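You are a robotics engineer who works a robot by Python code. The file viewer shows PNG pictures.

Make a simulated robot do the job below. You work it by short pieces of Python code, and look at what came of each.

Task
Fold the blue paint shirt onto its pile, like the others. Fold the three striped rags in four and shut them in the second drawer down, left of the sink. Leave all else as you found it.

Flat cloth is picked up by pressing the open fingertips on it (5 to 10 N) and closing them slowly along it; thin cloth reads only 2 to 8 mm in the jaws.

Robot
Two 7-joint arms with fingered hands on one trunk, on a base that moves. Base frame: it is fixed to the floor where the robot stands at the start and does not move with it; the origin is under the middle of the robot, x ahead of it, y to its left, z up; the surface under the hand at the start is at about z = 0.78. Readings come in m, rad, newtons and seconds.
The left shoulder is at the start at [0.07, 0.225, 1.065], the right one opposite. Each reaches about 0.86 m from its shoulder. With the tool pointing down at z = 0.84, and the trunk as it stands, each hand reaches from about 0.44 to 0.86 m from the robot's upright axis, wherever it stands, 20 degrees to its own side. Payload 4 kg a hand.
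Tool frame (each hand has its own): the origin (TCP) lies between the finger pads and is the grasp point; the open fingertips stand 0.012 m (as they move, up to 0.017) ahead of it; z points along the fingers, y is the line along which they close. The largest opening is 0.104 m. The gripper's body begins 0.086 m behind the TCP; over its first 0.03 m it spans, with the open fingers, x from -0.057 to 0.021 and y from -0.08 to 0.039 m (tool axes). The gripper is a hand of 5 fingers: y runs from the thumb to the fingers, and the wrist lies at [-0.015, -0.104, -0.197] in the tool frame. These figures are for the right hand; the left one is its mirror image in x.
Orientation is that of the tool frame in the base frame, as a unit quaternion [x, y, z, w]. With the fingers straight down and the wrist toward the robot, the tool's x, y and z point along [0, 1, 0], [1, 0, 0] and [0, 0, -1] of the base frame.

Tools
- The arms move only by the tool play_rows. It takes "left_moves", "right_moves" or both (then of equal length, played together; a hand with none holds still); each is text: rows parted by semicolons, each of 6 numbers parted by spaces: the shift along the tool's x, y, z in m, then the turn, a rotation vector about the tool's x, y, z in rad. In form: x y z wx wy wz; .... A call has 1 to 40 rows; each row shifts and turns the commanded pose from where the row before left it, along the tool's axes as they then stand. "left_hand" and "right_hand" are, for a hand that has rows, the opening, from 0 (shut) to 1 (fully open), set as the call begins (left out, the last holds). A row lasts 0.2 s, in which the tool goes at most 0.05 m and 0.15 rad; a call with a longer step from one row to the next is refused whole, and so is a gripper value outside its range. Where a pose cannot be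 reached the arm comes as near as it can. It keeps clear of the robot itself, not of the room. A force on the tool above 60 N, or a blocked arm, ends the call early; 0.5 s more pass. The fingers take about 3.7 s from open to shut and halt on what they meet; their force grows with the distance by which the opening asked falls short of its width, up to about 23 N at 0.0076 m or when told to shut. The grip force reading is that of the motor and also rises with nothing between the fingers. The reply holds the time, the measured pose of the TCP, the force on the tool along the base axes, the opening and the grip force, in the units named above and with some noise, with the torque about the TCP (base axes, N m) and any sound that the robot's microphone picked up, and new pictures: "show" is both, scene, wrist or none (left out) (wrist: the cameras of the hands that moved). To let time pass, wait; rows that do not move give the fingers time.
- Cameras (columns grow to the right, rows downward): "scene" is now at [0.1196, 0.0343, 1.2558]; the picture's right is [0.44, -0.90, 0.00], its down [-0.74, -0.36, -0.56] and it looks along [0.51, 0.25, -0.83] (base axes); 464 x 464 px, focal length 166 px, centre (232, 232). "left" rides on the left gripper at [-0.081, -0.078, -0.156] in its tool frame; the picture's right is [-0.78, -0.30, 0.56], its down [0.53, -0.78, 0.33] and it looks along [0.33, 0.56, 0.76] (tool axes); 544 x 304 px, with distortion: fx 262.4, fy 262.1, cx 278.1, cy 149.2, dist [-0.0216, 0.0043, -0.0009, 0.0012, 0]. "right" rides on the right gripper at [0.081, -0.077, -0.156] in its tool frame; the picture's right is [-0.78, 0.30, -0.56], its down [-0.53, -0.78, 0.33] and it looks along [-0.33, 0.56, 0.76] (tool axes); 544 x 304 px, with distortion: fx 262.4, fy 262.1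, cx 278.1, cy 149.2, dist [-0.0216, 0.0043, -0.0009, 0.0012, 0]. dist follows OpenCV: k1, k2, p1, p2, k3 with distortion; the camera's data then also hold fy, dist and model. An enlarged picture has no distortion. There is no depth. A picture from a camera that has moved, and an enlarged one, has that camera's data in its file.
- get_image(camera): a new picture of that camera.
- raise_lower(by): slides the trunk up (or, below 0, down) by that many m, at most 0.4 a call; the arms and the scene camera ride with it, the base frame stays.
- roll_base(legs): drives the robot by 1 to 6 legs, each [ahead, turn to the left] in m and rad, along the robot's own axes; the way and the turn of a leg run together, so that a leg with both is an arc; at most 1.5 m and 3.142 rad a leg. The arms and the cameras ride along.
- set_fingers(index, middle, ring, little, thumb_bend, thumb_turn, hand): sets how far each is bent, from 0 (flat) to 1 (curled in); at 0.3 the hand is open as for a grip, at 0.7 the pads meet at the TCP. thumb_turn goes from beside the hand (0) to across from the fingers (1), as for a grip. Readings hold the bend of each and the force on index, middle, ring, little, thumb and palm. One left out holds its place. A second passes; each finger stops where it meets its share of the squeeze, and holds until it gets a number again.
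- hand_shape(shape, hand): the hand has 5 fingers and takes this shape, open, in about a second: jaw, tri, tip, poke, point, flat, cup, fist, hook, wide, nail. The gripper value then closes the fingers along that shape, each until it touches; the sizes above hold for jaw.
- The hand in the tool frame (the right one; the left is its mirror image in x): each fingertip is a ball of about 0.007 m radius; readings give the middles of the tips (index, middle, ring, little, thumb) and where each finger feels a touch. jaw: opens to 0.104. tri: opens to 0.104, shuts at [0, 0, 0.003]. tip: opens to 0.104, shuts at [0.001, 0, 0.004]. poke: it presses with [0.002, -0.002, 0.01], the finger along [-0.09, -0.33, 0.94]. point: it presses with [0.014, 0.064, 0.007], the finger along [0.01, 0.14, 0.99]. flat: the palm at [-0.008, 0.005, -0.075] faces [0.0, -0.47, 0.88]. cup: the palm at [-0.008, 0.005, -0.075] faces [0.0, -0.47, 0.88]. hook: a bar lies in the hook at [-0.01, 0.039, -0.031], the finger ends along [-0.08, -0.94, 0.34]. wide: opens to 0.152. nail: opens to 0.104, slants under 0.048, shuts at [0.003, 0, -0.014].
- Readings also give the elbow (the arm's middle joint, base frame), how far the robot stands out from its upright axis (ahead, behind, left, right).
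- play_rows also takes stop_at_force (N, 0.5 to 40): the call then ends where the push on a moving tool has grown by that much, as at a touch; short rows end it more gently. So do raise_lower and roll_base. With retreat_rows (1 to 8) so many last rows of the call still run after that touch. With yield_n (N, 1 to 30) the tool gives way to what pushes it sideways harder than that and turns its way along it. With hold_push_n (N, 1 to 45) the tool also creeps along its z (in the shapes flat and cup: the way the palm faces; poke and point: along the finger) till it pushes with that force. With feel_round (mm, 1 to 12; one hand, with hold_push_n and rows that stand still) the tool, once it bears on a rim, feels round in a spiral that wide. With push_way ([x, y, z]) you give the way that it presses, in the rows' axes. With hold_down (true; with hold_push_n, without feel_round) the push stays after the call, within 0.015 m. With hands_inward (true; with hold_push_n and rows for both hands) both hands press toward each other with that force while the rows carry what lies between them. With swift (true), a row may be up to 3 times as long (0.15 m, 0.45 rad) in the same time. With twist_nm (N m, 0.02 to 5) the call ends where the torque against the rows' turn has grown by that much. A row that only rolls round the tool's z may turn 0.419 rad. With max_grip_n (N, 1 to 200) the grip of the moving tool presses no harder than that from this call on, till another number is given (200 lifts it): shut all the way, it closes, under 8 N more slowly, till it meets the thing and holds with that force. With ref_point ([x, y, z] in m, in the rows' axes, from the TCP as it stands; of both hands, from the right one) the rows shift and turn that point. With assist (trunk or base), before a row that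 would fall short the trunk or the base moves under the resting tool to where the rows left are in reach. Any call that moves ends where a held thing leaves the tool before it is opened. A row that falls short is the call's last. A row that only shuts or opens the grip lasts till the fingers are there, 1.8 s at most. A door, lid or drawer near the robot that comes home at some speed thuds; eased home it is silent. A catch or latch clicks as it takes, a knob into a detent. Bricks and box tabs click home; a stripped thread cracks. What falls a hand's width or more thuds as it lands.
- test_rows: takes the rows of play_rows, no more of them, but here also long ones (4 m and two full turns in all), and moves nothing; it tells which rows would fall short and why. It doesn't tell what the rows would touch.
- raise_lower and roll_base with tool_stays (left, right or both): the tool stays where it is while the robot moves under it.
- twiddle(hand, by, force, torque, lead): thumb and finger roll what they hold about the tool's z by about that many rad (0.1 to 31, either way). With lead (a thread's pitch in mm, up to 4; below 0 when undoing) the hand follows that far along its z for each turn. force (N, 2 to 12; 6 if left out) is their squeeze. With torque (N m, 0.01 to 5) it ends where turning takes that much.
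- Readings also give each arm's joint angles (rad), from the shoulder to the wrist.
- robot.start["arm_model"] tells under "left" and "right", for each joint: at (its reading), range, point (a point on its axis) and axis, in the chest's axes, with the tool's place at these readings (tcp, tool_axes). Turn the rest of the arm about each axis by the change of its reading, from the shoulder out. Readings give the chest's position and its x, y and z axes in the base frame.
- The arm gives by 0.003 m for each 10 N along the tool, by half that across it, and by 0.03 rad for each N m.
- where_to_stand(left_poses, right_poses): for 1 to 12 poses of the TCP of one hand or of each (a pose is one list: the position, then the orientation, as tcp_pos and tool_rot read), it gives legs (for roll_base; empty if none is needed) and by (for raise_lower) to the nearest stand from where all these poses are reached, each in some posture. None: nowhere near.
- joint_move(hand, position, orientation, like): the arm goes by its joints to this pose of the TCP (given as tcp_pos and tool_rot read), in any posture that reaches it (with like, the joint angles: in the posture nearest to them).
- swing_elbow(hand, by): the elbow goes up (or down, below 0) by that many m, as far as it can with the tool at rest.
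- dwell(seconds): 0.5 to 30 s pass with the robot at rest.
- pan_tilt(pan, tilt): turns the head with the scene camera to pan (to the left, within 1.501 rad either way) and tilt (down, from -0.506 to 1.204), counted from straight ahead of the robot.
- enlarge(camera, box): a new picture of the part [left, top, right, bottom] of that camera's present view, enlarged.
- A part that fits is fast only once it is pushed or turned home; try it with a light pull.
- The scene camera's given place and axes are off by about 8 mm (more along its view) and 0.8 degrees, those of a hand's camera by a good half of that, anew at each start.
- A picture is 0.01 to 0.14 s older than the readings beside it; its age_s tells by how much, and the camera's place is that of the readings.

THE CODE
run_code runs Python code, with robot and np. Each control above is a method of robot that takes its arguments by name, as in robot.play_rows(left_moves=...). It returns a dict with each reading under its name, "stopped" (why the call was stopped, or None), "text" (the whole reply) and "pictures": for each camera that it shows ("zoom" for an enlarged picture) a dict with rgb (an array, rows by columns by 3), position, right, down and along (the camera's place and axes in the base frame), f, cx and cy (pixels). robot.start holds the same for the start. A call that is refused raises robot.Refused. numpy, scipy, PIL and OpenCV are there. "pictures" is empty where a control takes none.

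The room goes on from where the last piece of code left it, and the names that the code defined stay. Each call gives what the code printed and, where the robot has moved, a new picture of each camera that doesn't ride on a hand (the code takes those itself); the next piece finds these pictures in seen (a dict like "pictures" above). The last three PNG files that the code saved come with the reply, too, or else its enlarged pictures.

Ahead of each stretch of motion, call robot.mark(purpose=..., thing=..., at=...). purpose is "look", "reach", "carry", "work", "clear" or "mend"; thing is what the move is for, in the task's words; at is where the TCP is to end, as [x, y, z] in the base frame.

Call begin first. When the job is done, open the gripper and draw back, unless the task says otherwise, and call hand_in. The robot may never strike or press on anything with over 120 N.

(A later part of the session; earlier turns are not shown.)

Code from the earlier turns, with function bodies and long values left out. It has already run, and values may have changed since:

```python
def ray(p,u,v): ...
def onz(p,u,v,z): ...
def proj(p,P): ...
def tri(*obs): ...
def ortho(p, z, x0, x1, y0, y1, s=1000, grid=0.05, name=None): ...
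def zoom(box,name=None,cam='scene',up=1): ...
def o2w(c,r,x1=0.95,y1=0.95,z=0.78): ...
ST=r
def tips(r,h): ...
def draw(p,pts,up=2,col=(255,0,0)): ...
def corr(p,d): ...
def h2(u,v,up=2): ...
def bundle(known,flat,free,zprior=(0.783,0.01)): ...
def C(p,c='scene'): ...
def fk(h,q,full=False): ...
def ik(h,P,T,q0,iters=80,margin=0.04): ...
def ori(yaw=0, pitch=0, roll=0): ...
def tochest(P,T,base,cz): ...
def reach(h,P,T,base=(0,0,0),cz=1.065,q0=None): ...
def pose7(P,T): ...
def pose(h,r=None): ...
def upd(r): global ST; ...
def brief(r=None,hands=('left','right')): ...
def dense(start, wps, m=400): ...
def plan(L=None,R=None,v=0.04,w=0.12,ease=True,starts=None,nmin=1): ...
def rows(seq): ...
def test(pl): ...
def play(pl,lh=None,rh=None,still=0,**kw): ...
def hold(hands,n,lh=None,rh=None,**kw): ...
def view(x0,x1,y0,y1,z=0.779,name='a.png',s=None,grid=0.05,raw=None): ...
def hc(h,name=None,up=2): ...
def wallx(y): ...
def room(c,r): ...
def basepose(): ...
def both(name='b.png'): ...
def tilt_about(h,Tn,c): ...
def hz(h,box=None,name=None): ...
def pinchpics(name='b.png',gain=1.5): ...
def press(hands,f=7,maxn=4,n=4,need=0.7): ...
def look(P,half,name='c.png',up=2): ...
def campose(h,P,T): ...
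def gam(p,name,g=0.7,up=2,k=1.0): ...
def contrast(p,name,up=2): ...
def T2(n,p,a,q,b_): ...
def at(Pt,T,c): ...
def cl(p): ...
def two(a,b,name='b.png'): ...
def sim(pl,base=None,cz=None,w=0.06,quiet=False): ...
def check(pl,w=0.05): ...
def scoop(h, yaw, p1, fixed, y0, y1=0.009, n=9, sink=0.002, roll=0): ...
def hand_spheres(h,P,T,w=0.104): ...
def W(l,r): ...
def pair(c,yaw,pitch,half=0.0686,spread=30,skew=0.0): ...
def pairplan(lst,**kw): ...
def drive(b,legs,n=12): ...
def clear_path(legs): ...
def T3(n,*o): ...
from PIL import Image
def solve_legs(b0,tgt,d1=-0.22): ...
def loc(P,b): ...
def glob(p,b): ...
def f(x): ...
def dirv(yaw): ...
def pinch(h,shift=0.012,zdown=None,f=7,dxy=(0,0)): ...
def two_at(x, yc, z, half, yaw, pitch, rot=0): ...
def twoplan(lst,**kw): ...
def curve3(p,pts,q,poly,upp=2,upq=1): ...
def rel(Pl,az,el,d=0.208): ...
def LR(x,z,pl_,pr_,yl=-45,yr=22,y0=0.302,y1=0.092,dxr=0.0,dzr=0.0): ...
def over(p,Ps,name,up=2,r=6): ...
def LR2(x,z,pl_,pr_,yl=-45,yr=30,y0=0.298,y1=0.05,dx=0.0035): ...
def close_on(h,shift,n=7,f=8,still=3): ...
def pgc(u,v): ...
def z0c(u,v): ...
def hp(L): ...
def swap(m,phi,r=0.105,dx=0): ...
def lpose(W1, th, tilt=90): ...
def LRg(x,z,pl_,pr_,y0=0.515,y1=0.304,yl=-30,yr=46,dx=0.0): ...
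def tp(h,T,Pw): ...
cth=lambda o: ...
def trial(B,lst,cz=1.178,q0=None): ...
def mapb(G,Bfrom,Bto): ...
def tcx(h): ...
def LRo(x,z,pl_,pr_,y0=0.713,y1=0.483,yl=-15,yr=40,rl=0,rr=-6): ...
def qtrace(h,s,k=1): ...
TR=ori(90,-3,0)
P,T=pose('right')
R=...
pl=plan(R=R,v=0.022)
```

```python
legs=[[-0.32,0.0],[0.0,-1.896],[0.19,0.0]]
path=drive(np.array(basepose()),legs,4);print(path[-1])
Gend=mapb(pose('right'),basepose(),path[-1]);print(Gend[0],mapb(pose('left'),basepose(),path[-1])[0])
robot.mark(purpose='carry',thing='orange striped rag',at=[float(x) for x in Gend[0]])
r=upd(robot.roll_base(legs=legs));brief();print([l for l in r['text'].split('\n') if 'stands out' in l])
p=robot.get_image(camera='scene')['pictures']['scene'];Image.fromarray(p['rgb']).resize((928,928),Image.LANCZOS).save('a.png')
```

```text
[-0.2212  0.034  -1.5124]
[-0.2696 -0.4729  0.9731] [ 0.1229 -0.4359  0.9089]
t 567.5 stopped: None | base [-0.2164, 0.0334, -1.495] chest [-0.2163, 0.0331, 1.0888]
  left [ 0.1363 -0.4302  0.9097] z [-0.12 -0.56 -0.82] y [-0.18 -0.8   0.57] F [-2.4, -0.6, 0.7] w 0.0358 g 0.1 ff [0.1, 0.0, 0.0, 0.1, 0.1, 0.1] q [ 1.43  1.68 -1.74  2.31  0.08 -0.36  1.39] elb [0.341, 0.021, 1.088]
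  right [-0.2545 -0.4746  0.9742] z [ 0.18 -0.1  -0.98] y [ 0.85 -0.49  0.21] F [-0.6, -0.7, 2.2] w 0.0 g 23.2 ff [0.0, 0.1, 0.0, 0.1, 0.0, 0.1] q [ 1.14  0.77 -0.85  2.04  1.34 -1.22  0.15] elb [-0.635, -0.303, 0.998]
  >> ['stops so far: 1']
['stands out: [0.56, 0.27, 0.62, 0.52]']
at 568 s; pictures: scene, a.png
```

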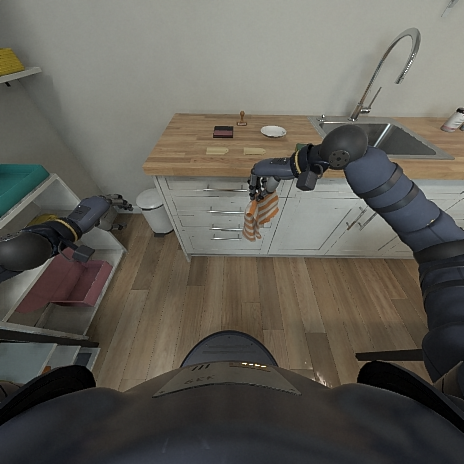

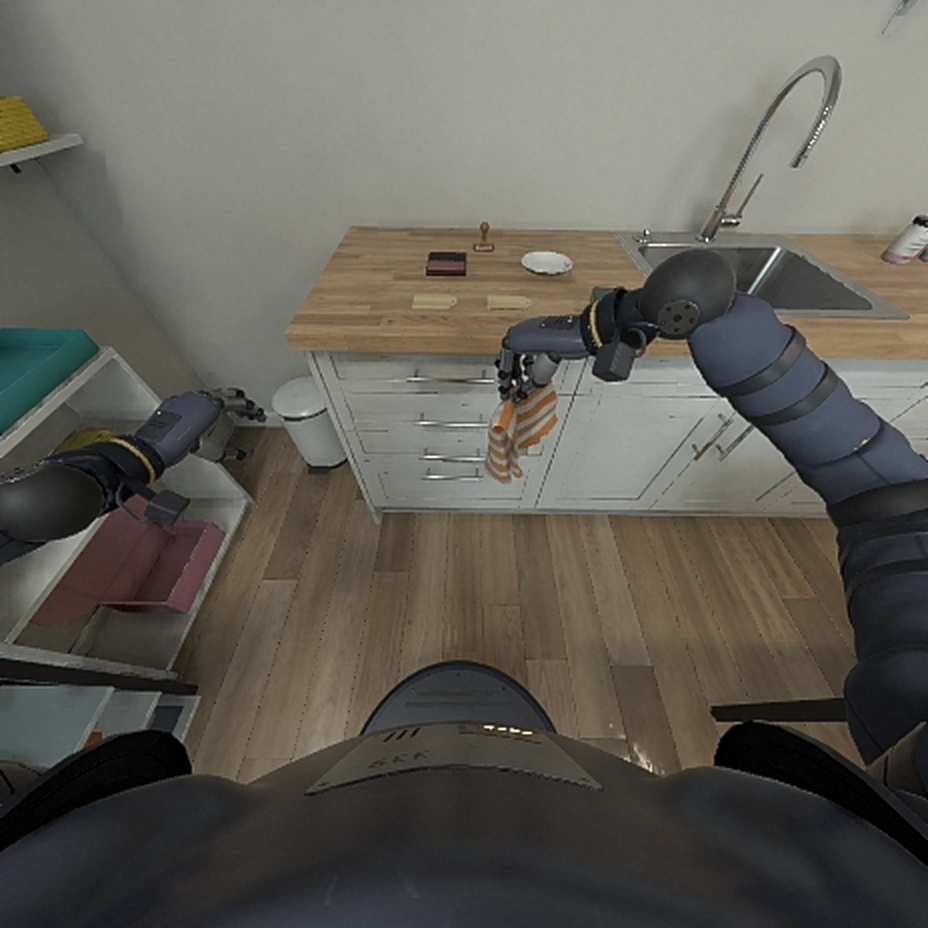

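```python
pz=C(zoom([150,160,290,270],'a.png',up=2));print(pz['position'])
ql,qr=both('b.png')
```

```text
[-0.2066 -0.106   1.2886]
at 570 s; pictures: a.png, b.png
```

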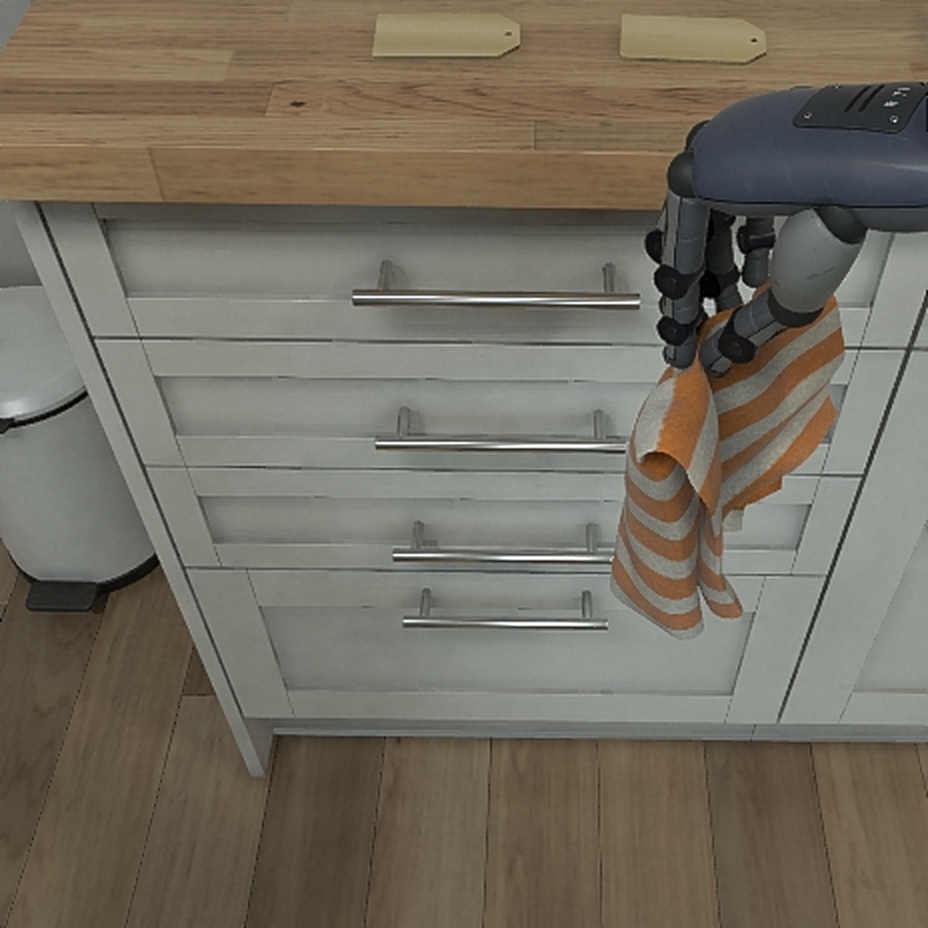

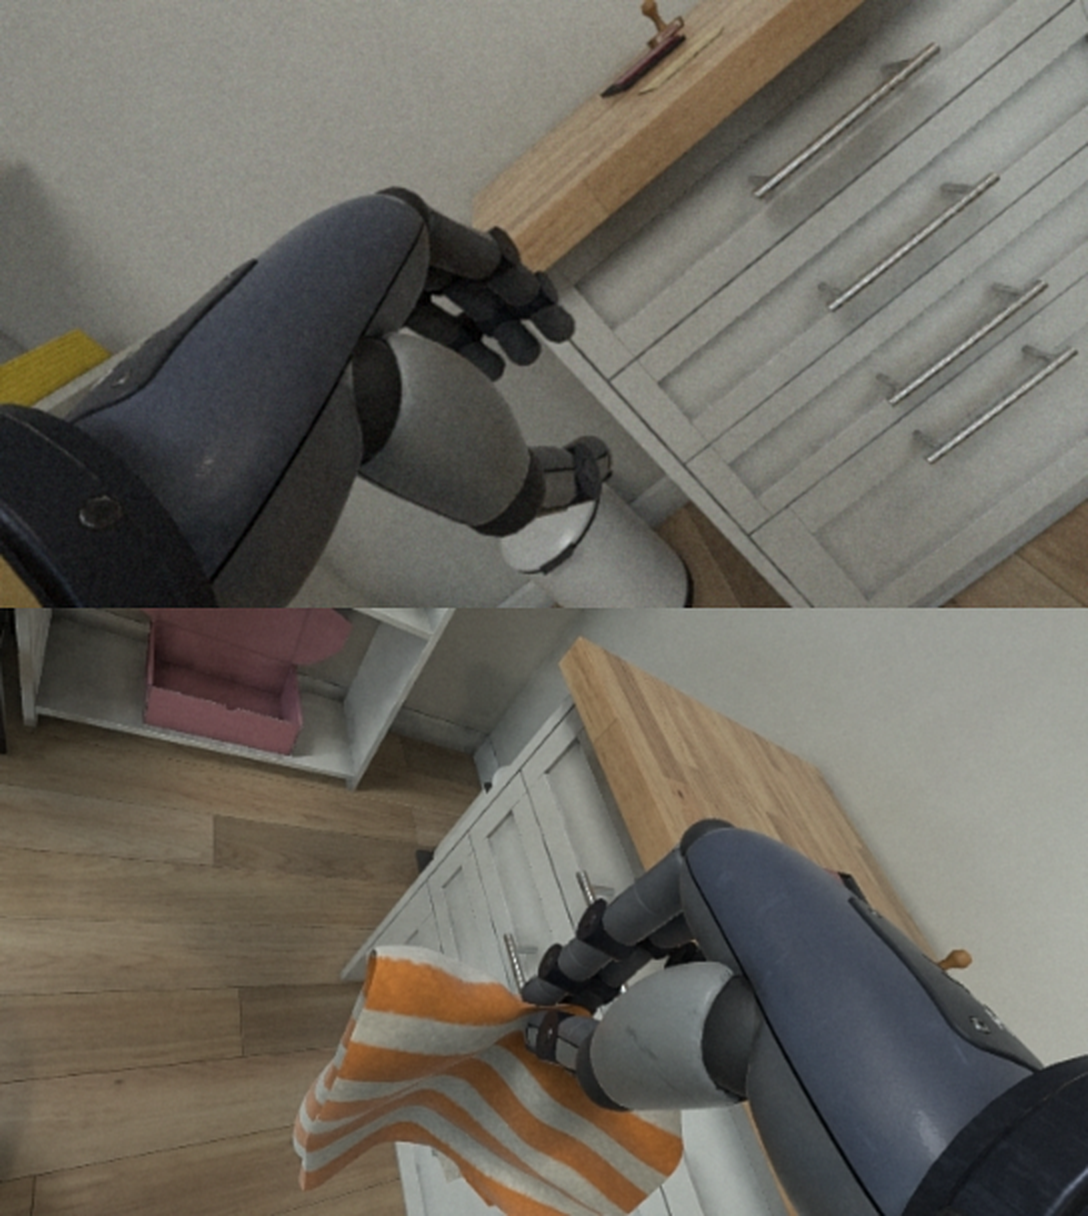

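```python
D={}
D['h1L']=T3('h1 left end',(pz,(353,297)),(ql,(757,194)),(qr,(580,872-608)))
D['h1R']=T3('h1 right end',(pz,(640,301)),(ql,(937,47)))
D['h2L']=T3('h2 left end',(pz,(375,442)),(ql,(831,307)),(qr,(508,935-608)))
D['p2L']=T3('h2 left post foot',(pz,(404,410)),(ql,(822,287)),(qr,(534,948-608)))
D['p2R']=T3('h2 right post foot',(pz,(598,414)),(ql,(943,189)))
D['h3L']=T3('h3 left end',(pz,(393,554)),(ql,(891,401)))
D['h4L']=T3('h4 left',(pz,(403,621)),(ql,(929,460)));D['h4R']=T3('h4 right',(pz,(608,625)),(ql,(1074,352)))
D['g12L']=T3('gap 1/2 left',(pz,(93,337)),(ql,(609,380)),(qr,(522,769-608)))
D['g23L']=T3('gap 2/3 left',(pz,(146,466)),(ql,(685,463)),(qr,(468,833-608)))
D['g12R']=T3('gap 1/2 right',(pz,(910,348)),(ql,(1078,3)))
T3('counter corner top',(ql,(471,208)),(qr,(559,661-608)))
d=D['h1R']-D['h1L'];print(np.degrees(np.arctan2(-d[1],-d[0])));d=D['g12R']-D['g12L'];print(np.degrees(np.arctan2(-d[1],-d[0])),np.linalg.norm(d))
```

```text
h1 left end [-0.0375 -0.7134  0.8009] [0.0026, 0.002, 0.0011]
h1 right end [-0.2377 -0.7352  0.7941] [0.0019, 0.0019]
h2 left end [-0.0373 -0.7147  0.6597] [0.0033, 0.0026, 0.0009]
h2 left post foot [-0.0526 -0.7523  0.6584] [0.0047, 0.0031, 0.0024]
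h2 right post foot [-0.2137 -0.7753  0.6469] [0.004, 0.004]
h3 left end [-0.0376 -0.7211  0.5122] [0.0043, 0.0043]
h4 left [-0.0373 -0.7225  0.4066] [0.0051, 0.0051]
h4 right [-0.2385 -0.7413  0.3941] [0.0048, 0.0048]
gap 1/2 left [ 0.1745 -0.7376  0.7332] [0.0039, 0.0016, 0.0027]
gap 2/3 left [ 0.1733 -0.7374  0.5918] [0.0046, 0.0043, 0.0006]
gap 1/2 right [-0.4702 -0.8447  0.6805] [0.0077, 0.0077]
counter corner top [ 0.14   -0.6515  0.9334] [0.0265, 0.0265]
6.220185233219632
9.439035894009312 0.6555871458050873
at 570 s; pictures: none, as the robot has not moved
```

```python
print(ST['trunk travel'] if 'trunk travel' in ST else [l for l in ST['text'].split('\n') if 'trunk' in l])
for nm,uv,z in (('h1R',(640,301),0.801),('p2R',(598,414),0.659),('p2L',(404,410),0.659),('h2L',(375,442),0.660),('g12R',(910,348),0.733),('g12L',(93,337),0.733),('g23R',(865,475),0.592),('ctop L',(0,146),0.91),('ctop R',(680,152),0.91)): print(nm,onz(pz,*h2(*uv),z))
robot.mark(purpose='reach',thing='second drawer',at=[-0.11,-0.735,0.63])
upd(robot.raise_lower(by=-0.15,tool_stays='right'));brief()
upd(robot.hand_shape(shape='hook',hand='left'));print(ST['left_fingertips'],ST['left_bend'],ST['left_gripper_width'])
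ql=hc('left','b.png');pl_=look(pose('left')[0],0.12,'a.png')
```

```text
['trunk travel left (down, up): [-0.584, 0.356]']
h1R [-0.2379 -0.7236  0.801 ]
p2R [-0.2149 -0.7574  0.659 ]
p2L [-0.0575 -0.7496  0.659 ]
h2L [-0.0401 -0.711   0.66  ]
g12R [-0.4478 -0.7707  0.733 ]
g12L [ 0.1702 -0.7335  0.733 ]
g23R [-0.4479 -0.7702  0.592 ]
ctop L [ 0.1615 -0.7015  0.91  ]
ctop R [-0.2536 -0.7308  0.91  ]
t 572.8 stopped: None | base [-0.2164, 0.0336, -1.495] chest [-0.2163, 0.0314, 0.9417]
  left [ 0.1364 -0.432   0.7587] z [-0.12 -0.56 -0.82] y [-0.18 -0.8   0.57] F [-2.1, 0.4, 1.9] w 0.0358 g 0.1 ff [0.0, 0.0, 0.0, 0.0, 0.1, 0.0] q [ 1.51  1.68 -1.82  2.31  0.07 -0.36  1.39] elb [0.341, 0.021, 0.938]
  right [-0.2544 -0.4758  0.974 ] z [ 0.19 -0.1  -0.98] y [ 0.85 -0.49  0.21] F [-0.5, -0.5, 0.7] w 0.0 g 22.8 ff [0.0, 0.1, 0.1, 0.0, 0.0, 0.0] q [ 1.48  0.64 -0.76  1.84  1.54 -1.48  0.2 ] elb [-0.601, -0.342, 0.933]
  >> ['stops so far: 1']
[[-0.0084, 0.033, -0.0169], [0.0099, 0.0391, -0.0096], [0.0276, 0.035, -0.0141], [0.0484, 0.0251, -0.0275], [-0.049, 0.0494, -0.0421]] [0.59, 0.51, 0.54, 0.63, 0.75, 0.2] 0.0401
at 574 s; pictures: scene, b.png, a.png
```

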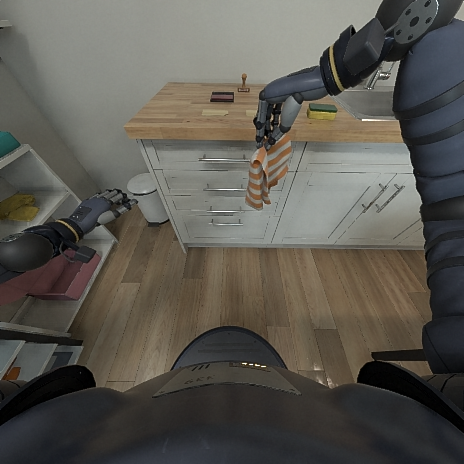

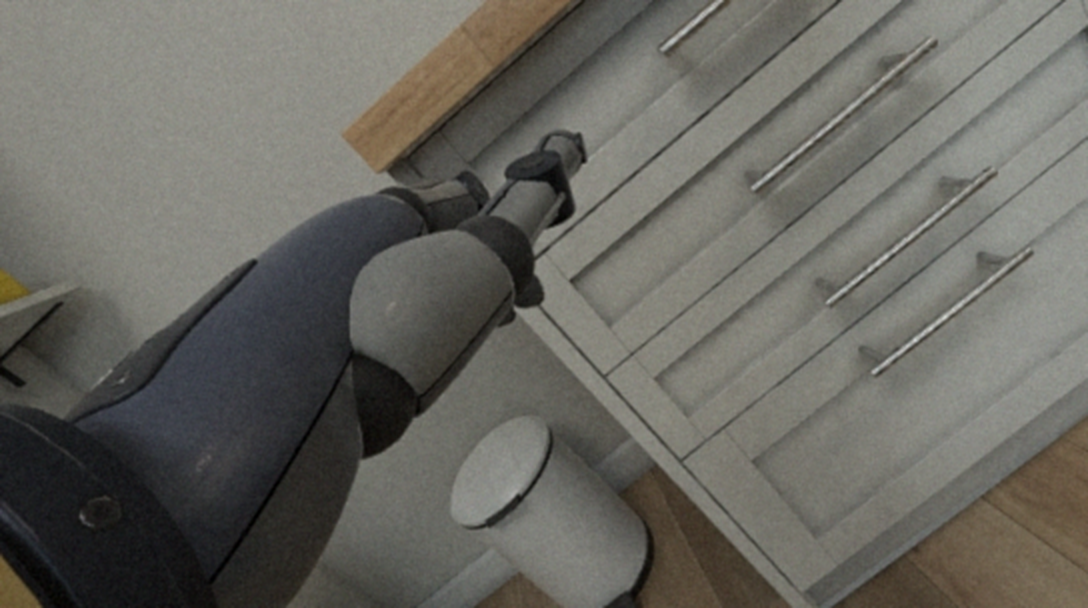

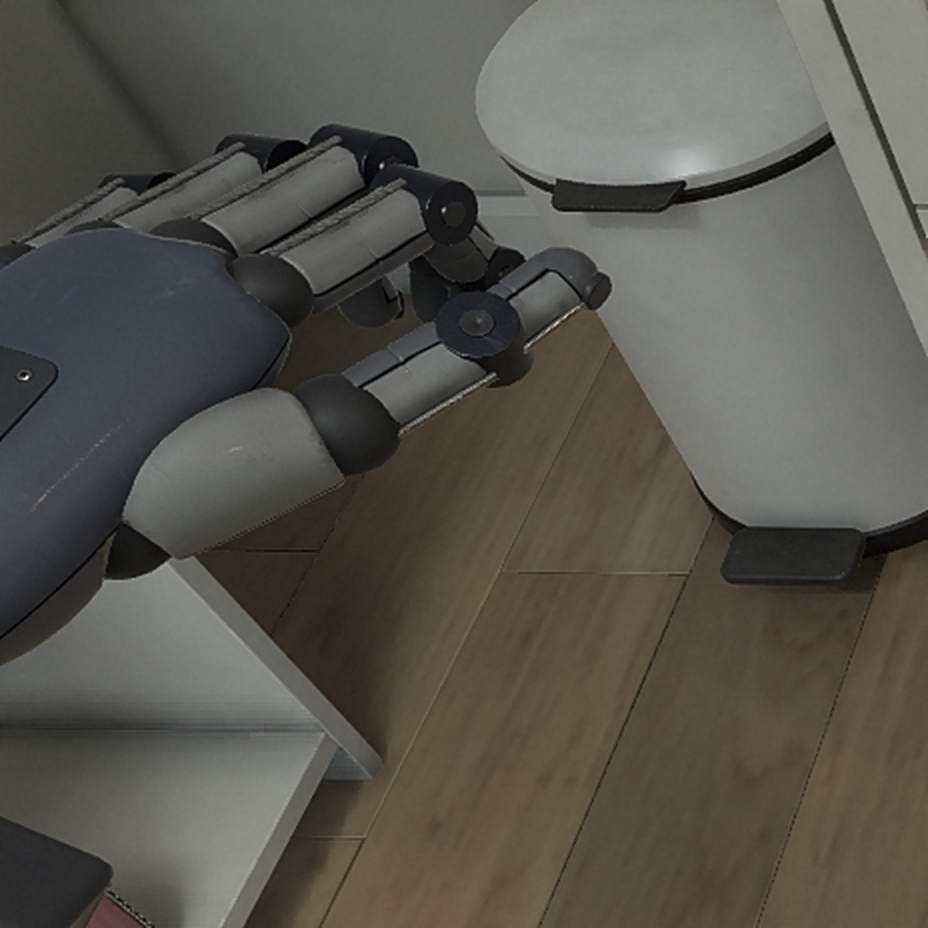

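```python
P,T=pose('left')
def ontool(p,uv,x):
    o,d=ray(p,*h2(*uv));o=T.T@(o-P);d=T.T@d;return (o+d*(x-o[0])/d[0]).round(4)
for nm,uv,x in (('index MCP',(275,290),-0.014),('index PIP',(452,210),-0.019),('index DIP',(508,262),-0.017),('middle PIP',(395,160),0.0),('ring PIP',(285,160),0.02),('little PIP',(150,190),0.043),('little tip',(372,298),0.048),('thumb tip',(575,275),-0.049)):
    print(nm,ontool(pl_,uv,x))
pz2=C(zoom([185,145,265,225],'a.png',up=2));zl=hz('left',[360,5,480,110]);Image.fromarray(zl['rgb']).resize((1088,614),Image.LANCZOS).save('b.png')
```

```text
index MCP [-0.014   0.03   -0.0804]
index PIP [-0.019   0.0591 -0.046 ]
index DIP [-0.017   0.0519 -0.0238]
middle PIP [-0.      0.0678 -0.0453]
ring PIP [ 0.02    0.0611 -0.054 ]
little PIP [ 0.043   0.0464 -0.0632]
little tip [0.048  0.0369 0.0075]
thumb tip [-0.049   0.0513 -0.0392]
at 574 s; pictures: a.png, b.png
```

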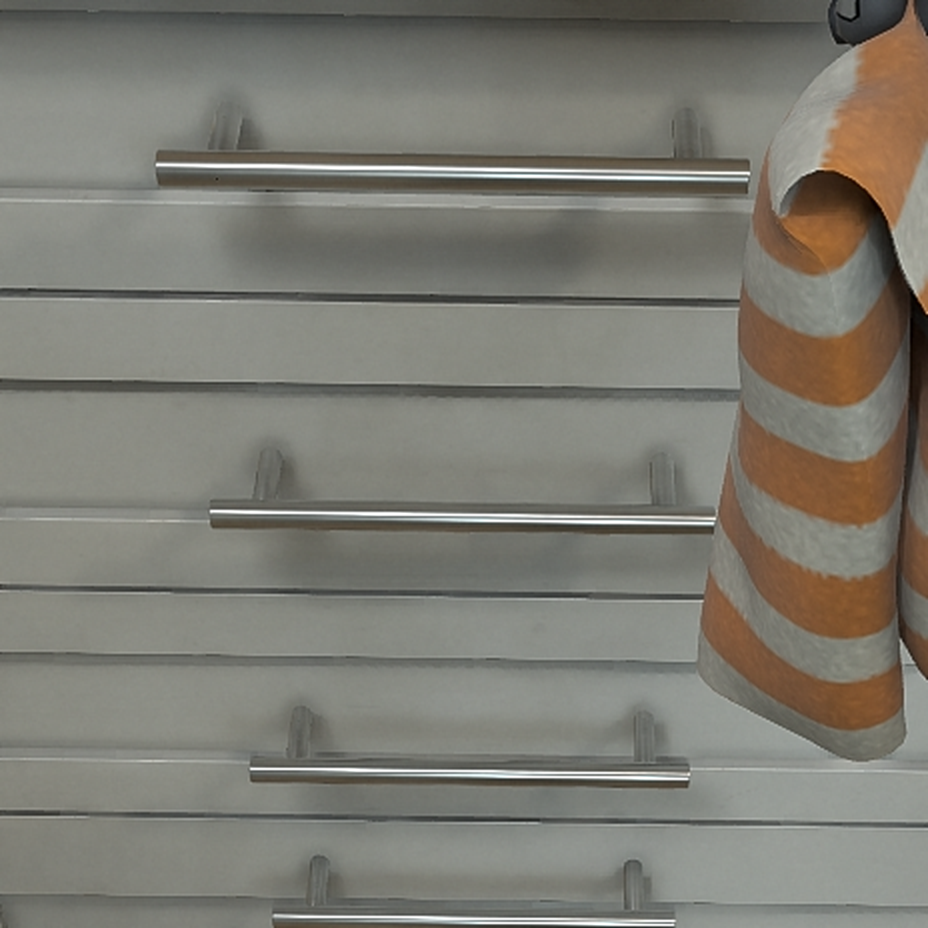

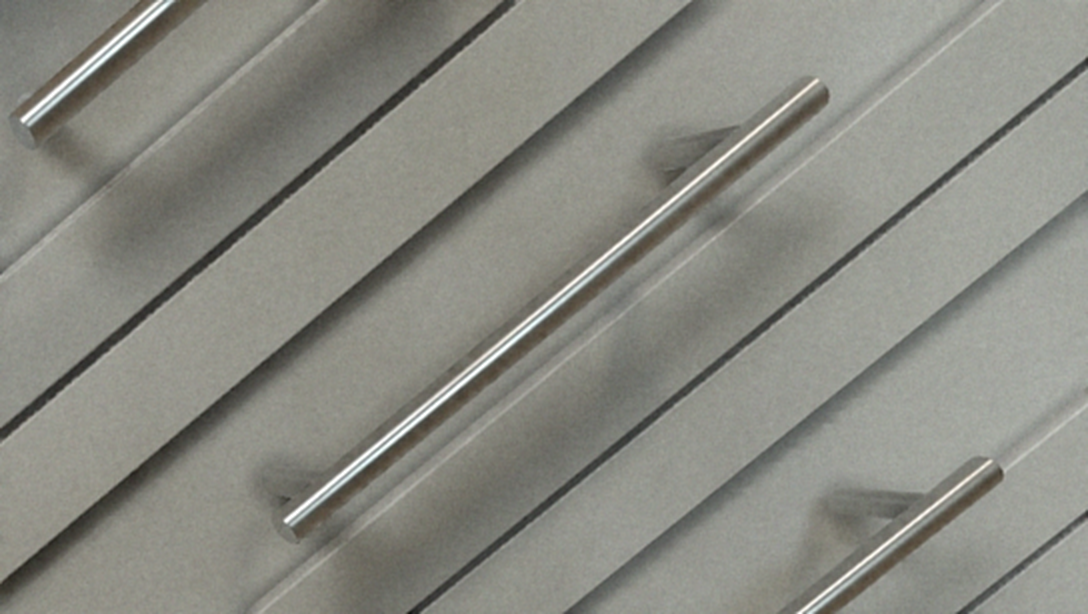

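```python
hL=T3('h2 left end',(pz2,(211,514)),(zl,(287,530)),(pz,(375,442)))
fL=T3('foot L',(pz2,(271,457)),(zl,(272,475)));fR=T3('foot R',(pz2,(662,462)),(zl,(665,155)))
print('by z',onz(zl,*h2(816,88),hL[2]),onz(zl,*h2(287,530),hL[2]),onz(pz2,*h2(211,514),hL[2]),onz(pz2,*h2(712,521),hL[2]))
print(T3('h1',(pz2,(157,167)),(zl,(22,133)),(pz,(353,297))))
```

```text
h2 left end [-0.0375 -0.7197  0.6519] [0.0016, 0.0023, 0.0007]
foot L [-0.055  -0.7585  0.6535] [0.0034, 0.0034]
foot R [-0.2154 -0.7731  0.6496] [0.0029, 0.0029]
by z [-0.2374 -0.7377  0.6519] [-0.0373 -0.7247  0.6519] [-0.0389 -0.7177  0.6519] [-0.2375 -0.7296  0.6519]
h1 [-0.0374 -0.7209  0.7946] [0.0007, 0.0015, 0.0009]
[-0.0374 -0.7209  0.7946]
at 574 s; pictures: none, as the robot has not moved
```

```python
YD=-86.6;fD=np.array([np.cos(np.radians(YD)),np.sin(np.radians(YD)),0]);lD=np.array([-fD[1],fD[0],0])
TH=ori(YD,66);cbar=[0.01,0.037,-0.033]
bar=np.array([-0.120,-0.7225,0.656])
pre=at(bar-0.05*fD+[0,0,0.034],TH,cbar);seat=at(bar,TH,cbar);print(pre[0],seat[0])
pl=plan(L=[pre],v=0.04,w=0.12)
pa=plan(L=[pre,seat,at(bar-0.34*fD,TH,cbar)],v=0.04);qtrace('left',pa['left'],2);check(pa,w=W(0.06,0.01))
```

```text
[-0.1321 -0.6883  0.6428] [-0.1291 -0.7382  0.6088]
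0 [ 0.136 -0.432  0.758] 0.0 [ 1.51  1.68 -1.82  2.31  0.06 -0.36  1.39]
2 [ 0.082 -0.455  0.754] 0.0 [ 1.51  1.48 -1.91  2.36 -0.21 -0.64  1.67]
4 [ 0.014 -0.491  0.743] 0.0 [ 1.43  1.15 -1.91  2.31 -0.36 -0.99  1.8 ]
6 [-0.048 -0.536  0.724] 0.0 [ 1.32  0.84 -1.88  2.14 -0.46 -1.22  1.86]
8 [-0.098 -0.59   0.697] 0.0 [ 1.23  0.57 -1.86  1.84 -0.57 -1.31  1.94]
10 [-0.128 -0.654  0.662] 0.0 [ 1.14  0.33 -1.85  1.41 -0.71 -1.29  2.09]
12 [-0.13  -0.72   0.622] 0.0 [ 1.06  0.09 -1.86  0.85 -0.82 -1.15  2.36]
14 [-0.132 -0.681  0.609] 0.0 [ 1.03  0.16 -1.87  1.03 -0.83 -1.26  2.29]
16 [-0.137 -0.603  0.609] 0.0 [ 0.99  0.28 -1.9   1.37 -0.85 -1.47  2.15]
18 [-0.142 -0.524  0.609] 0.0 [ 0.94  0.35 -1.95  1.61 -0.92 -1.65  2.05]
20 [-0.146 -0.446  0.609] 0.0 [ 0.86  0.37 -2.02  1.79 -1.02 -1.83  1.94]
22 [-0.149 -0.399  0.609] 0.0 [ 0.81  0.36 -2.07  1.87 -1.1  -1.93  1.88]
left err 0.0002 at 1/22 {'wall': (0.612, 1, 13), 'shelf': (0.432, 1, 13), 'tips': (0.217, 0, 2), 'table': (0.099, 4, 13)} q end [ 0.81  0.36 -2.07  1.87 -1.1  -1.93  1.88]
hands apart 0.221 at row 7 (6,0)
22 rows: ['every row is in reach']
at 574 s; pictures: scene
```

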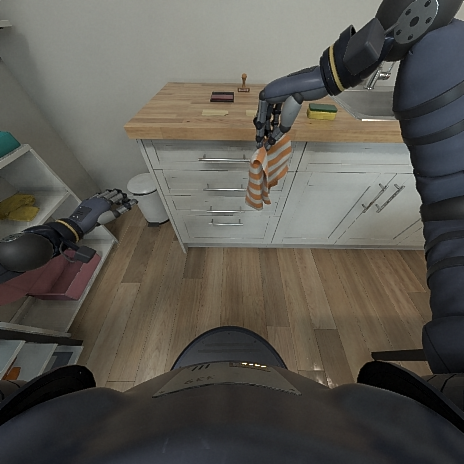

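```python
robot.mark(purpose='reach',thing='second drawer',at=[float(x) for x in seat[0]])
upd(robot.set_fingers(little=0.95,hand='left'));print(ST['left_fingertips'],ST['left_bend'])
pl=plan(L=[pre],v=0.04,w=0.12)
play(pl,still=1);brief(hands=('left',));print(ST['left_fingertips'],ST['left_bend'])
ql2=hc('left','b.png');pz3=look([-0.135,-0.70,0.68],0.14,'a.png')
```

```text
[[-0.0084, 0.033, -0.0169], [0.0094, 0.0361, -0.0104], [0.0283, 0.0312, -0.0144], [0.0432, -0.001, -0.0404], [-0.05, 0.0482, -0.0416]] [0.59, 0.52, 0.58, 0.82, 0.78, 0.13]
t 578.7 stopped: None | base [-0.2164, 0.0336, -1.495] chest [-0.2162, 0.0314, 0.9387]
  left [-0.1327 -0.6878  0.6433] z [ 0.05 -0.91 -0.4 ] y [ 0.02 -0.4   0.92] F [-0.1, 1.2, 2.1] w 0.0362 g 0.1 ff [0.0, 0.1, 0.1, 0.0, 0.0, 0.1] q [ 1.05  0.22 -1.76  1.14 -0.85 -1.22  2.18] elb [0.088, -0.297, 0.772]
  >> ["left joints allow a turn about the tool's z of: [2.094, -1.92]", 'stops so far: 1']
[[-0.0084, 0.033, -0.0169], [0.0094, 0.0361, -0.0104], [0.0279, 0.0314, -0.016], [0.0384, -0.015, -0.0595], [-0.05, 0.0482, -0.0416]] [0.59, 0.52, 0.58, 0.95, 0.78, 0.13]
at 579 s; pictures: scene, b.png, a.png
```

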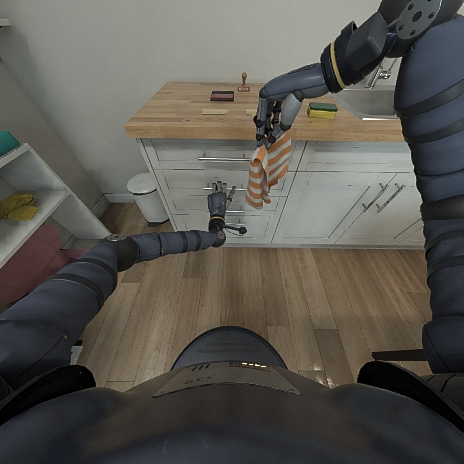

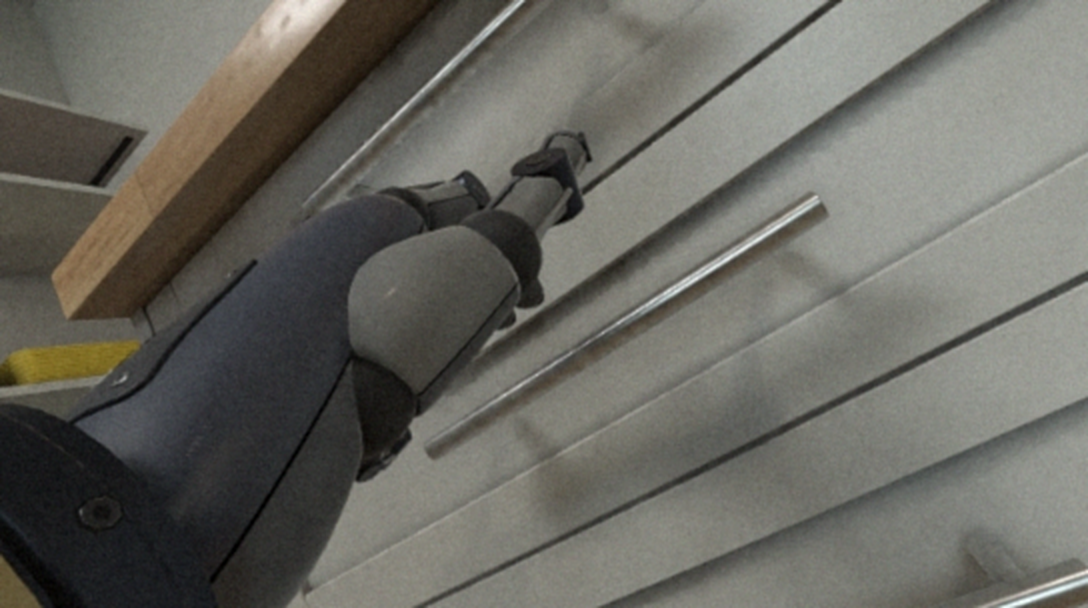

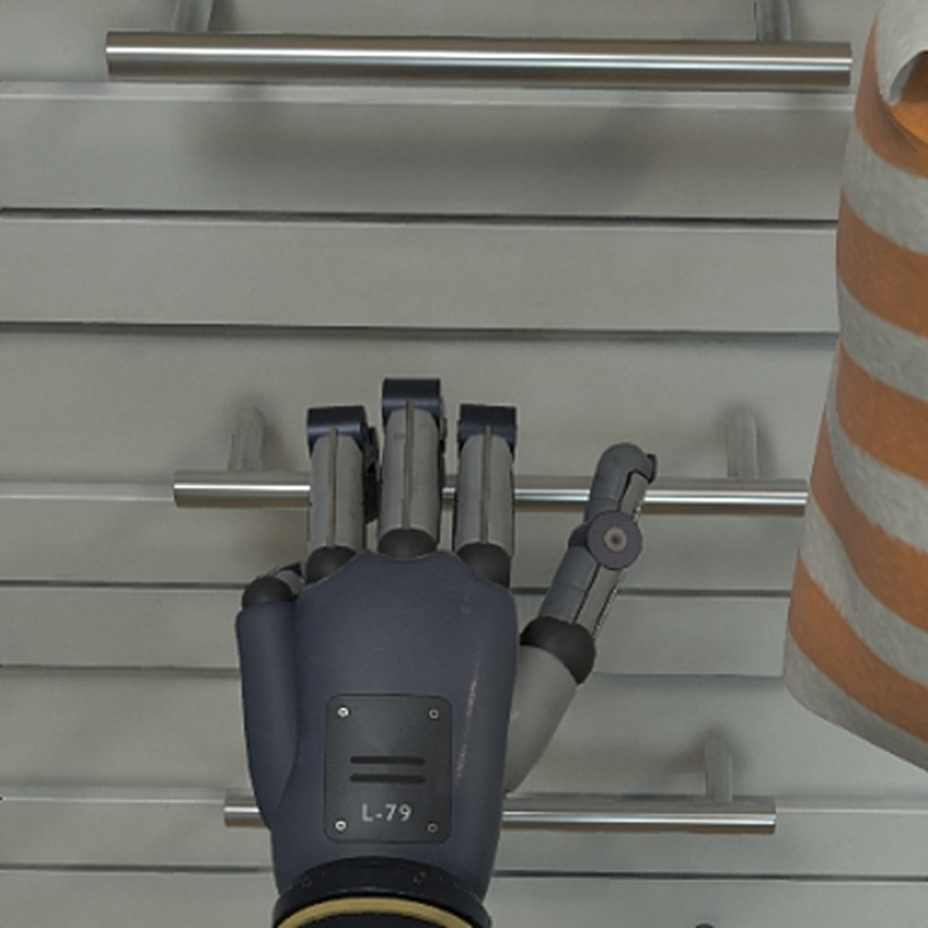

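```python
a=T3('L hand-hand',(ql2,(429,451)),(zl,(287,530)));b=T3('R hand-hand',(ql2,(819,204)),(zl,(816,88)))
c=T3('L hand-scene',(ql2,(429,451)),(pz3,(174,488)))
T3('L all',(ql2,(429,451)),(zl,(287,530)),(pz3,(174,488)))
print(np.linalg.norm(a-b))
# scene check against the known thumb tip
print(proj(pz3,[tips(ST,'left')[4]])*2+.5, proj(ql2,[tips(ST,'left')[4]])*2+.5)
for z in (0.652,0.656,0.660): print(z,onz(pz3,*h2(174,488),z),onz(pz3,*h2(805,497),z))
```

```text
L hand-hand [-0.0364 -0.7213  0.6535] [0.0003, 0.0003]
R hand-hand [-0.2347 -0.7339  0.6534] [0.0, 0.0]
L hand-scene [-0.0391 -0.7177  0.6531] [0.0007, 0.0007]
L all [-0.0374 -0.7199  0.6529] [0.0009, 0.0016, 0.0019]
0.1986233143473891
[[627.2579 468.1613]] [[565.1783 146.2417]]
0.652 [-0.0384 -0.7182  0.652 ] [-0.2379 -0.7301  0.652 ]
0.656 [-0.0398 -0.7132  0.656 ] [-0.2376 -0.7249  0.656 ]
0.66 [-0.0412 -0.7081  0.66  ] [-0.2374 -0.7198  0.66  ]
at 579 s; pictures: none, as the robot has not moved
```

```python
bar=np.array([-0.122,-0.7252,0.6533])
Lw=[at(bar-0.012*fD+[0,0,0.029],TH,cbar),at(bar+0.001*fD+[0,0,0.021],TH,cbar),at(bar+0.002*fD+[0,0,0.010],TH,cbar),at(bar+0.002*fD+[0,0,0.001],TH,cbar)]
pl=plan(L=Lw,v=0.010)
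play(pl,still=1,stop_at_force=9);brief(hands=('left',));print(ST['left_fingertips'],ST['left_bend'])
ql2=hc('left','b.png');pz3=look([-0.135,-0.72,0.66],0.12,'a.png')
```

```text
t 582.2 stopped: None | base [-0.2164, 0.0336, -1.495] chest [-0.2164, 0.0315, 0.9387]
  left [-0.1311 -0.7425  0.6077] z [ 0.06 -0.91 -0.41] y [ 0.03 -0.4   0.91] F [-0.6, 1.1, 1.9] w 0.036 g 1.0 ff [0.1, 0.0, 0.1, 0.0, 0.7, 0.0] q [ 1.01 -0.01 -1.76  0.59 -0.95 -1.04  2.45] elb [0.011, -0.299, 0.759]
  >> ["left joints allow a turn about the tool's z of: [1.92, -0.524]", 'stops so far: 1']
[[-0.0084, 0.033, -0.0169], [0.0094, 0.0361, -0.0104], [0.0279, 0.0314, -0.016], [0.0384, -0.015, -0.0595], [-0.049, 0.0478, -0.0417]] [0.59, 0.52, 0.58, 0.95, 0.78, 0.13]
at 582 s; pictures: scene, b.png, a.png
```

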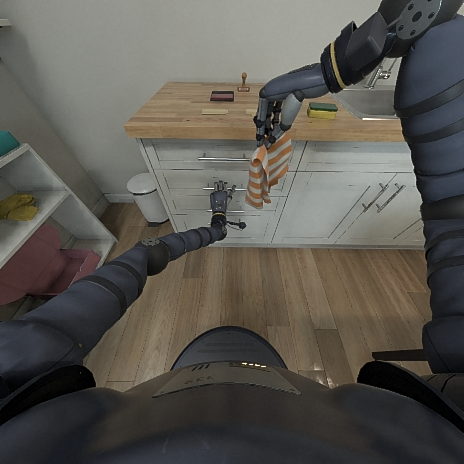

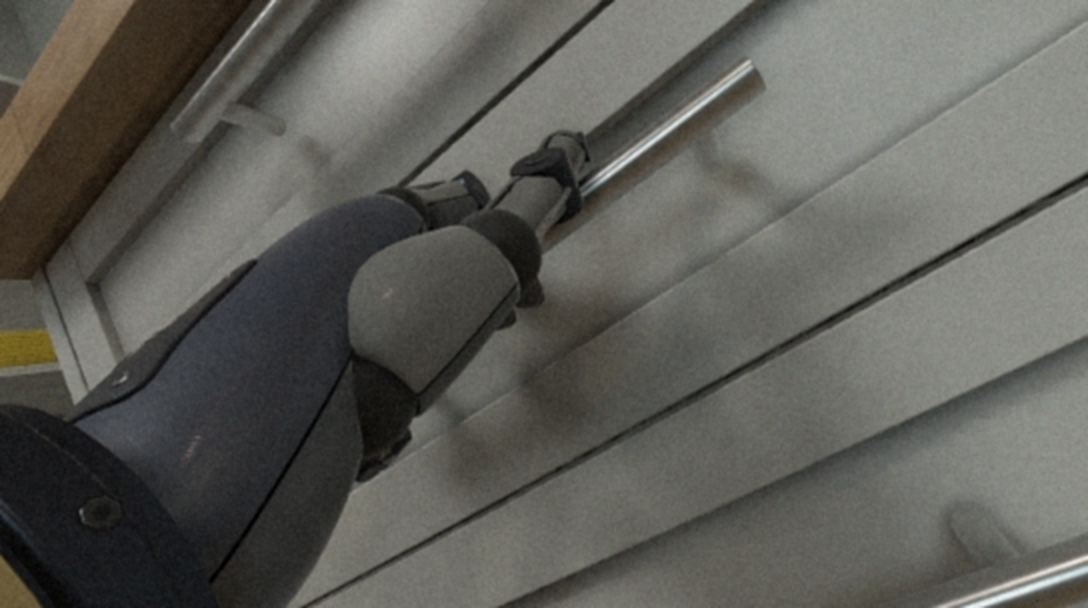

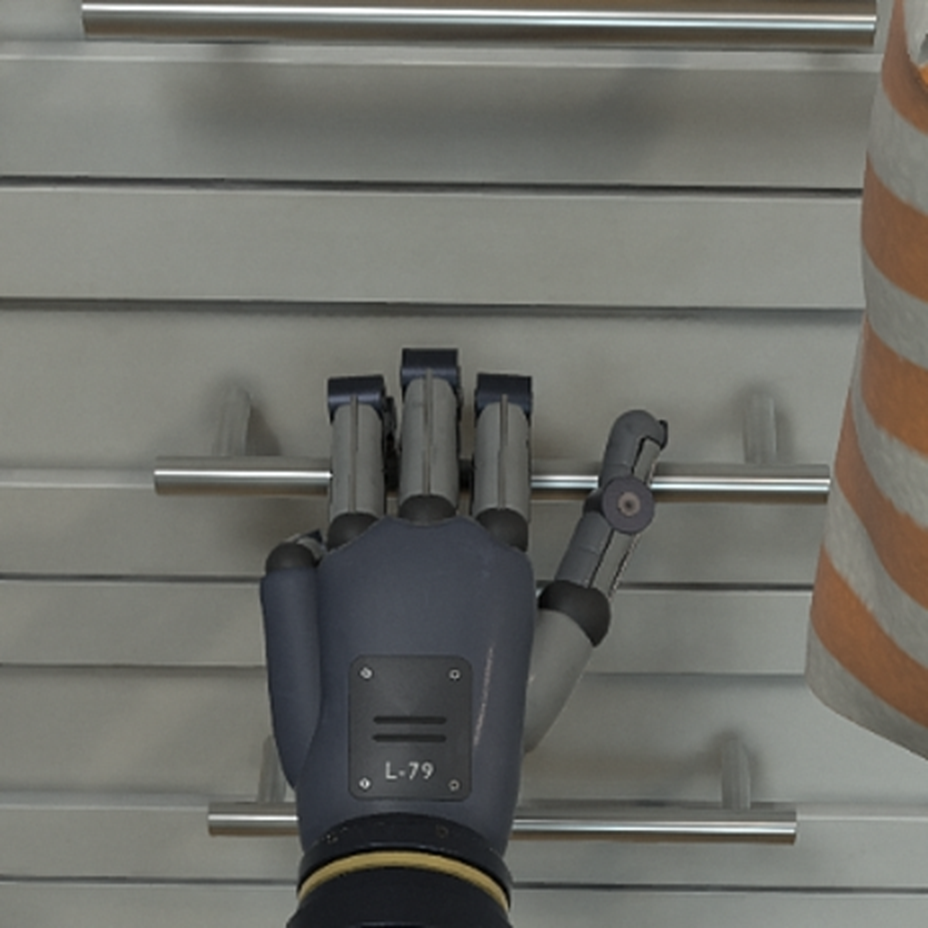

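```python
P,T=pose('left');P0=P.copy()
robot.mark(purpose='work',thing='second drawer',at=[float(x) for x in P0-0.31*fD])
play({'left':[(P-fD*0.005*k,TH) for k in range(6)]},stop_at_force=35);brief(hands=('left',));print(ST['left_fingertips'],ST['left_bend'])
pz3=look([-0.135,-0.70,0.66],0.2,'a.png')
```

```text
t 583.8 stopped: None | base [-0.2164, 0.0335, -1.495] chest [-0.2163, 0.0304, 0.9386]
  left [-0.1312 -0.7215  0.6062] z [ 0.06 -0.9  -0.43] y [ 0.02 -0.43  0.9 ] F [-1.5, -9.2, 0.1] w 0.036 g 5.8 ff [5.1, 0.1, 5.6, 0.0, 0.1, 0.0] q [ 1.02  0.08 -1.78  0.82 -0.88 -1.11  2.34] elb [0.043, -0.299, 0.762]
  >> ["left joints allow a turn about the tool's z of: [4.014, -1.222]", 'stops so far: 1']
[[-0.0076, 0.035, -0.0147], [0.0094, 0.0361, -0.0104], [0.0277, 0.0336, -0.0145], [0.0384, -0.015, -0.0595], [-0.049, 0.0478, -0.0417]] [0.57, 0.52, 0.56, 0.95, 0.78, 0.13]
at 584 s; pictures: scene, a.png
```

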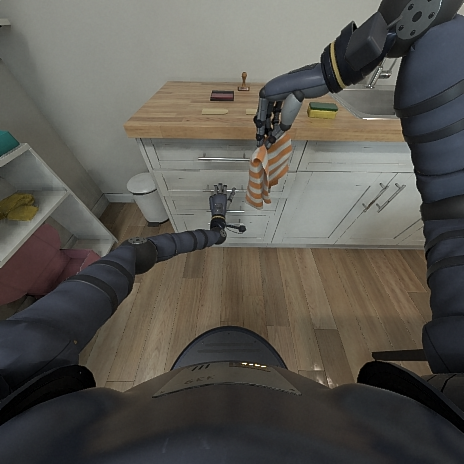

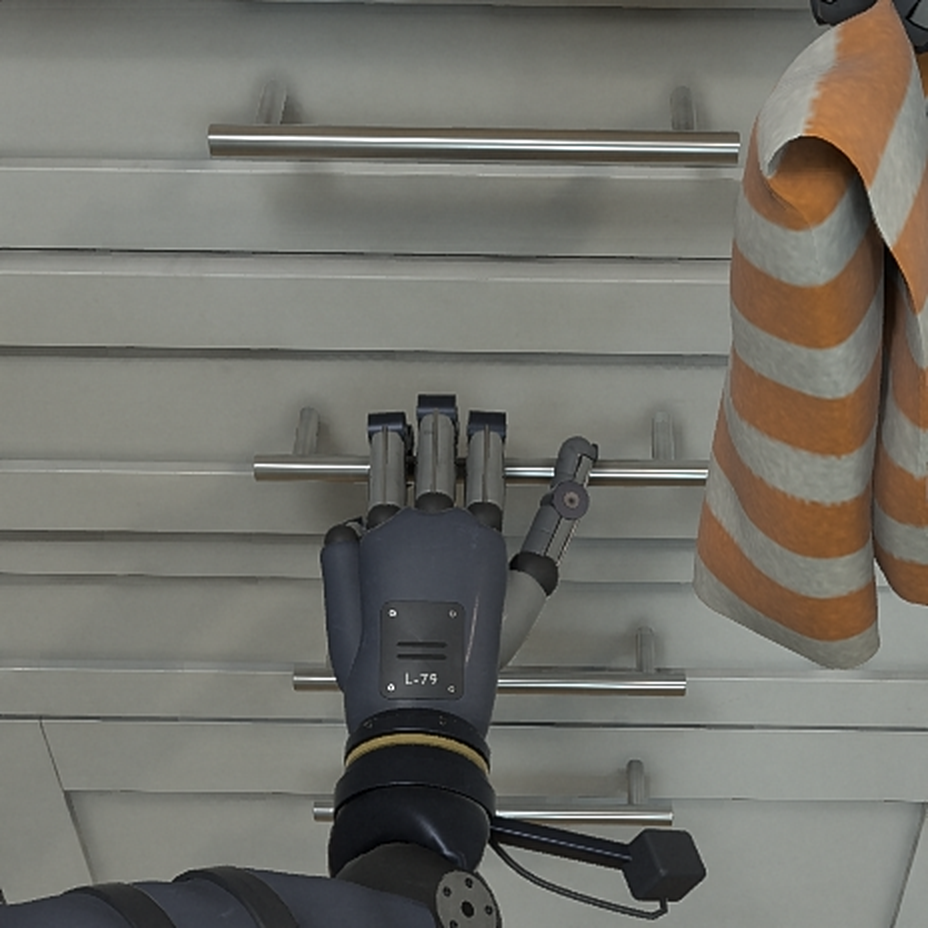

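```python
P,T=pose('left')
steps=[0.006,0.012,0.016,0.018,0.018,0.018,0.018,0.018,0.016]
cs=np.r_[0,np.cumsum(steps)]
play({'left':[(P-fD*c,TH) for c in cs]});brief(hands=('left',))
P,T=pose('left');print((P-P0)@fD,(P-P0)@lD,P[2]-P0[2])
if not ST['stopped'] and abs(P[2]-P0[2])<0.006:
    steps=[0.012,0.018,0.018,0.018,0.018,0.018,0.016,0.013,0.009,0.005];cs=np.r_[0,np.cumsum(steps)]
    dz=(P0[2]-0.001-P[2])
    play({'left':[(P-fD*c+np.array([0,0,dz])*c/cs[-1],TH) for c in cs]},still=1);brief(hands=('left',))
    P,T=pose('left');print((P-P0)@fD,(P-P0)@lD,P[2]-P0[2])
pd=look([-0.14,-0.60,0.65],0.36,'a.png');hc('right','b.png')
```

```text
t 586.1 stopped: None | base [-0.2164, 0.0336, -1.495] chest [-0.2162, 0.0311, 0.9387]
  left [-0.14   -0.5794  0.6072] z [ 0.06 -0.91 -0.41] y [ 0.03 -0.41  0.91] F [-1.4, -3.5, -0.2] w 0.0362 g 1.9 ff [1.7, 0.0, 1.7, 0.1, 0.0, 0.0] q [ 0.92  0.32 -1.82  1.46 -0.92 -1.48  2.07] elb [0.118, -0.266, 0.743]
  >> ["left joints allow a turn about the tool's z of: [2.443, -1.92]", 'stops so far: 1']
-0.16334074265919218 0.000788535061717836 -0.000500000000000056
t 588.5 stopped: None | base [-0.2164, 0.0336, -1.495] chest [-0.2162, 0.0311, 0.9395]
  left [-0.149  -0.435   0.6072] z [ 0.06 -0.91 -0.41] y [ 0.03 -0.41  0.91] F [0.0, -4.5, 0.2] w 0.0362 g 2.0 ff [1.9, 0.0, 1.6, 0.1, 0.1, 0.0] q [ 0.69  0.42 -1.83  1.81 -1.17 -1.7   1.84] elb [0.144, -0.204, 0.698]
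  >> ["left joints allow a turn about the tool's z of: [3.316, -2.094]", 'stops so far: 1']
-0.3080203311735676 0.0003682169547728513 -0.000500000000000056
at 589 s; pictures: scene, a.png, b.png
```

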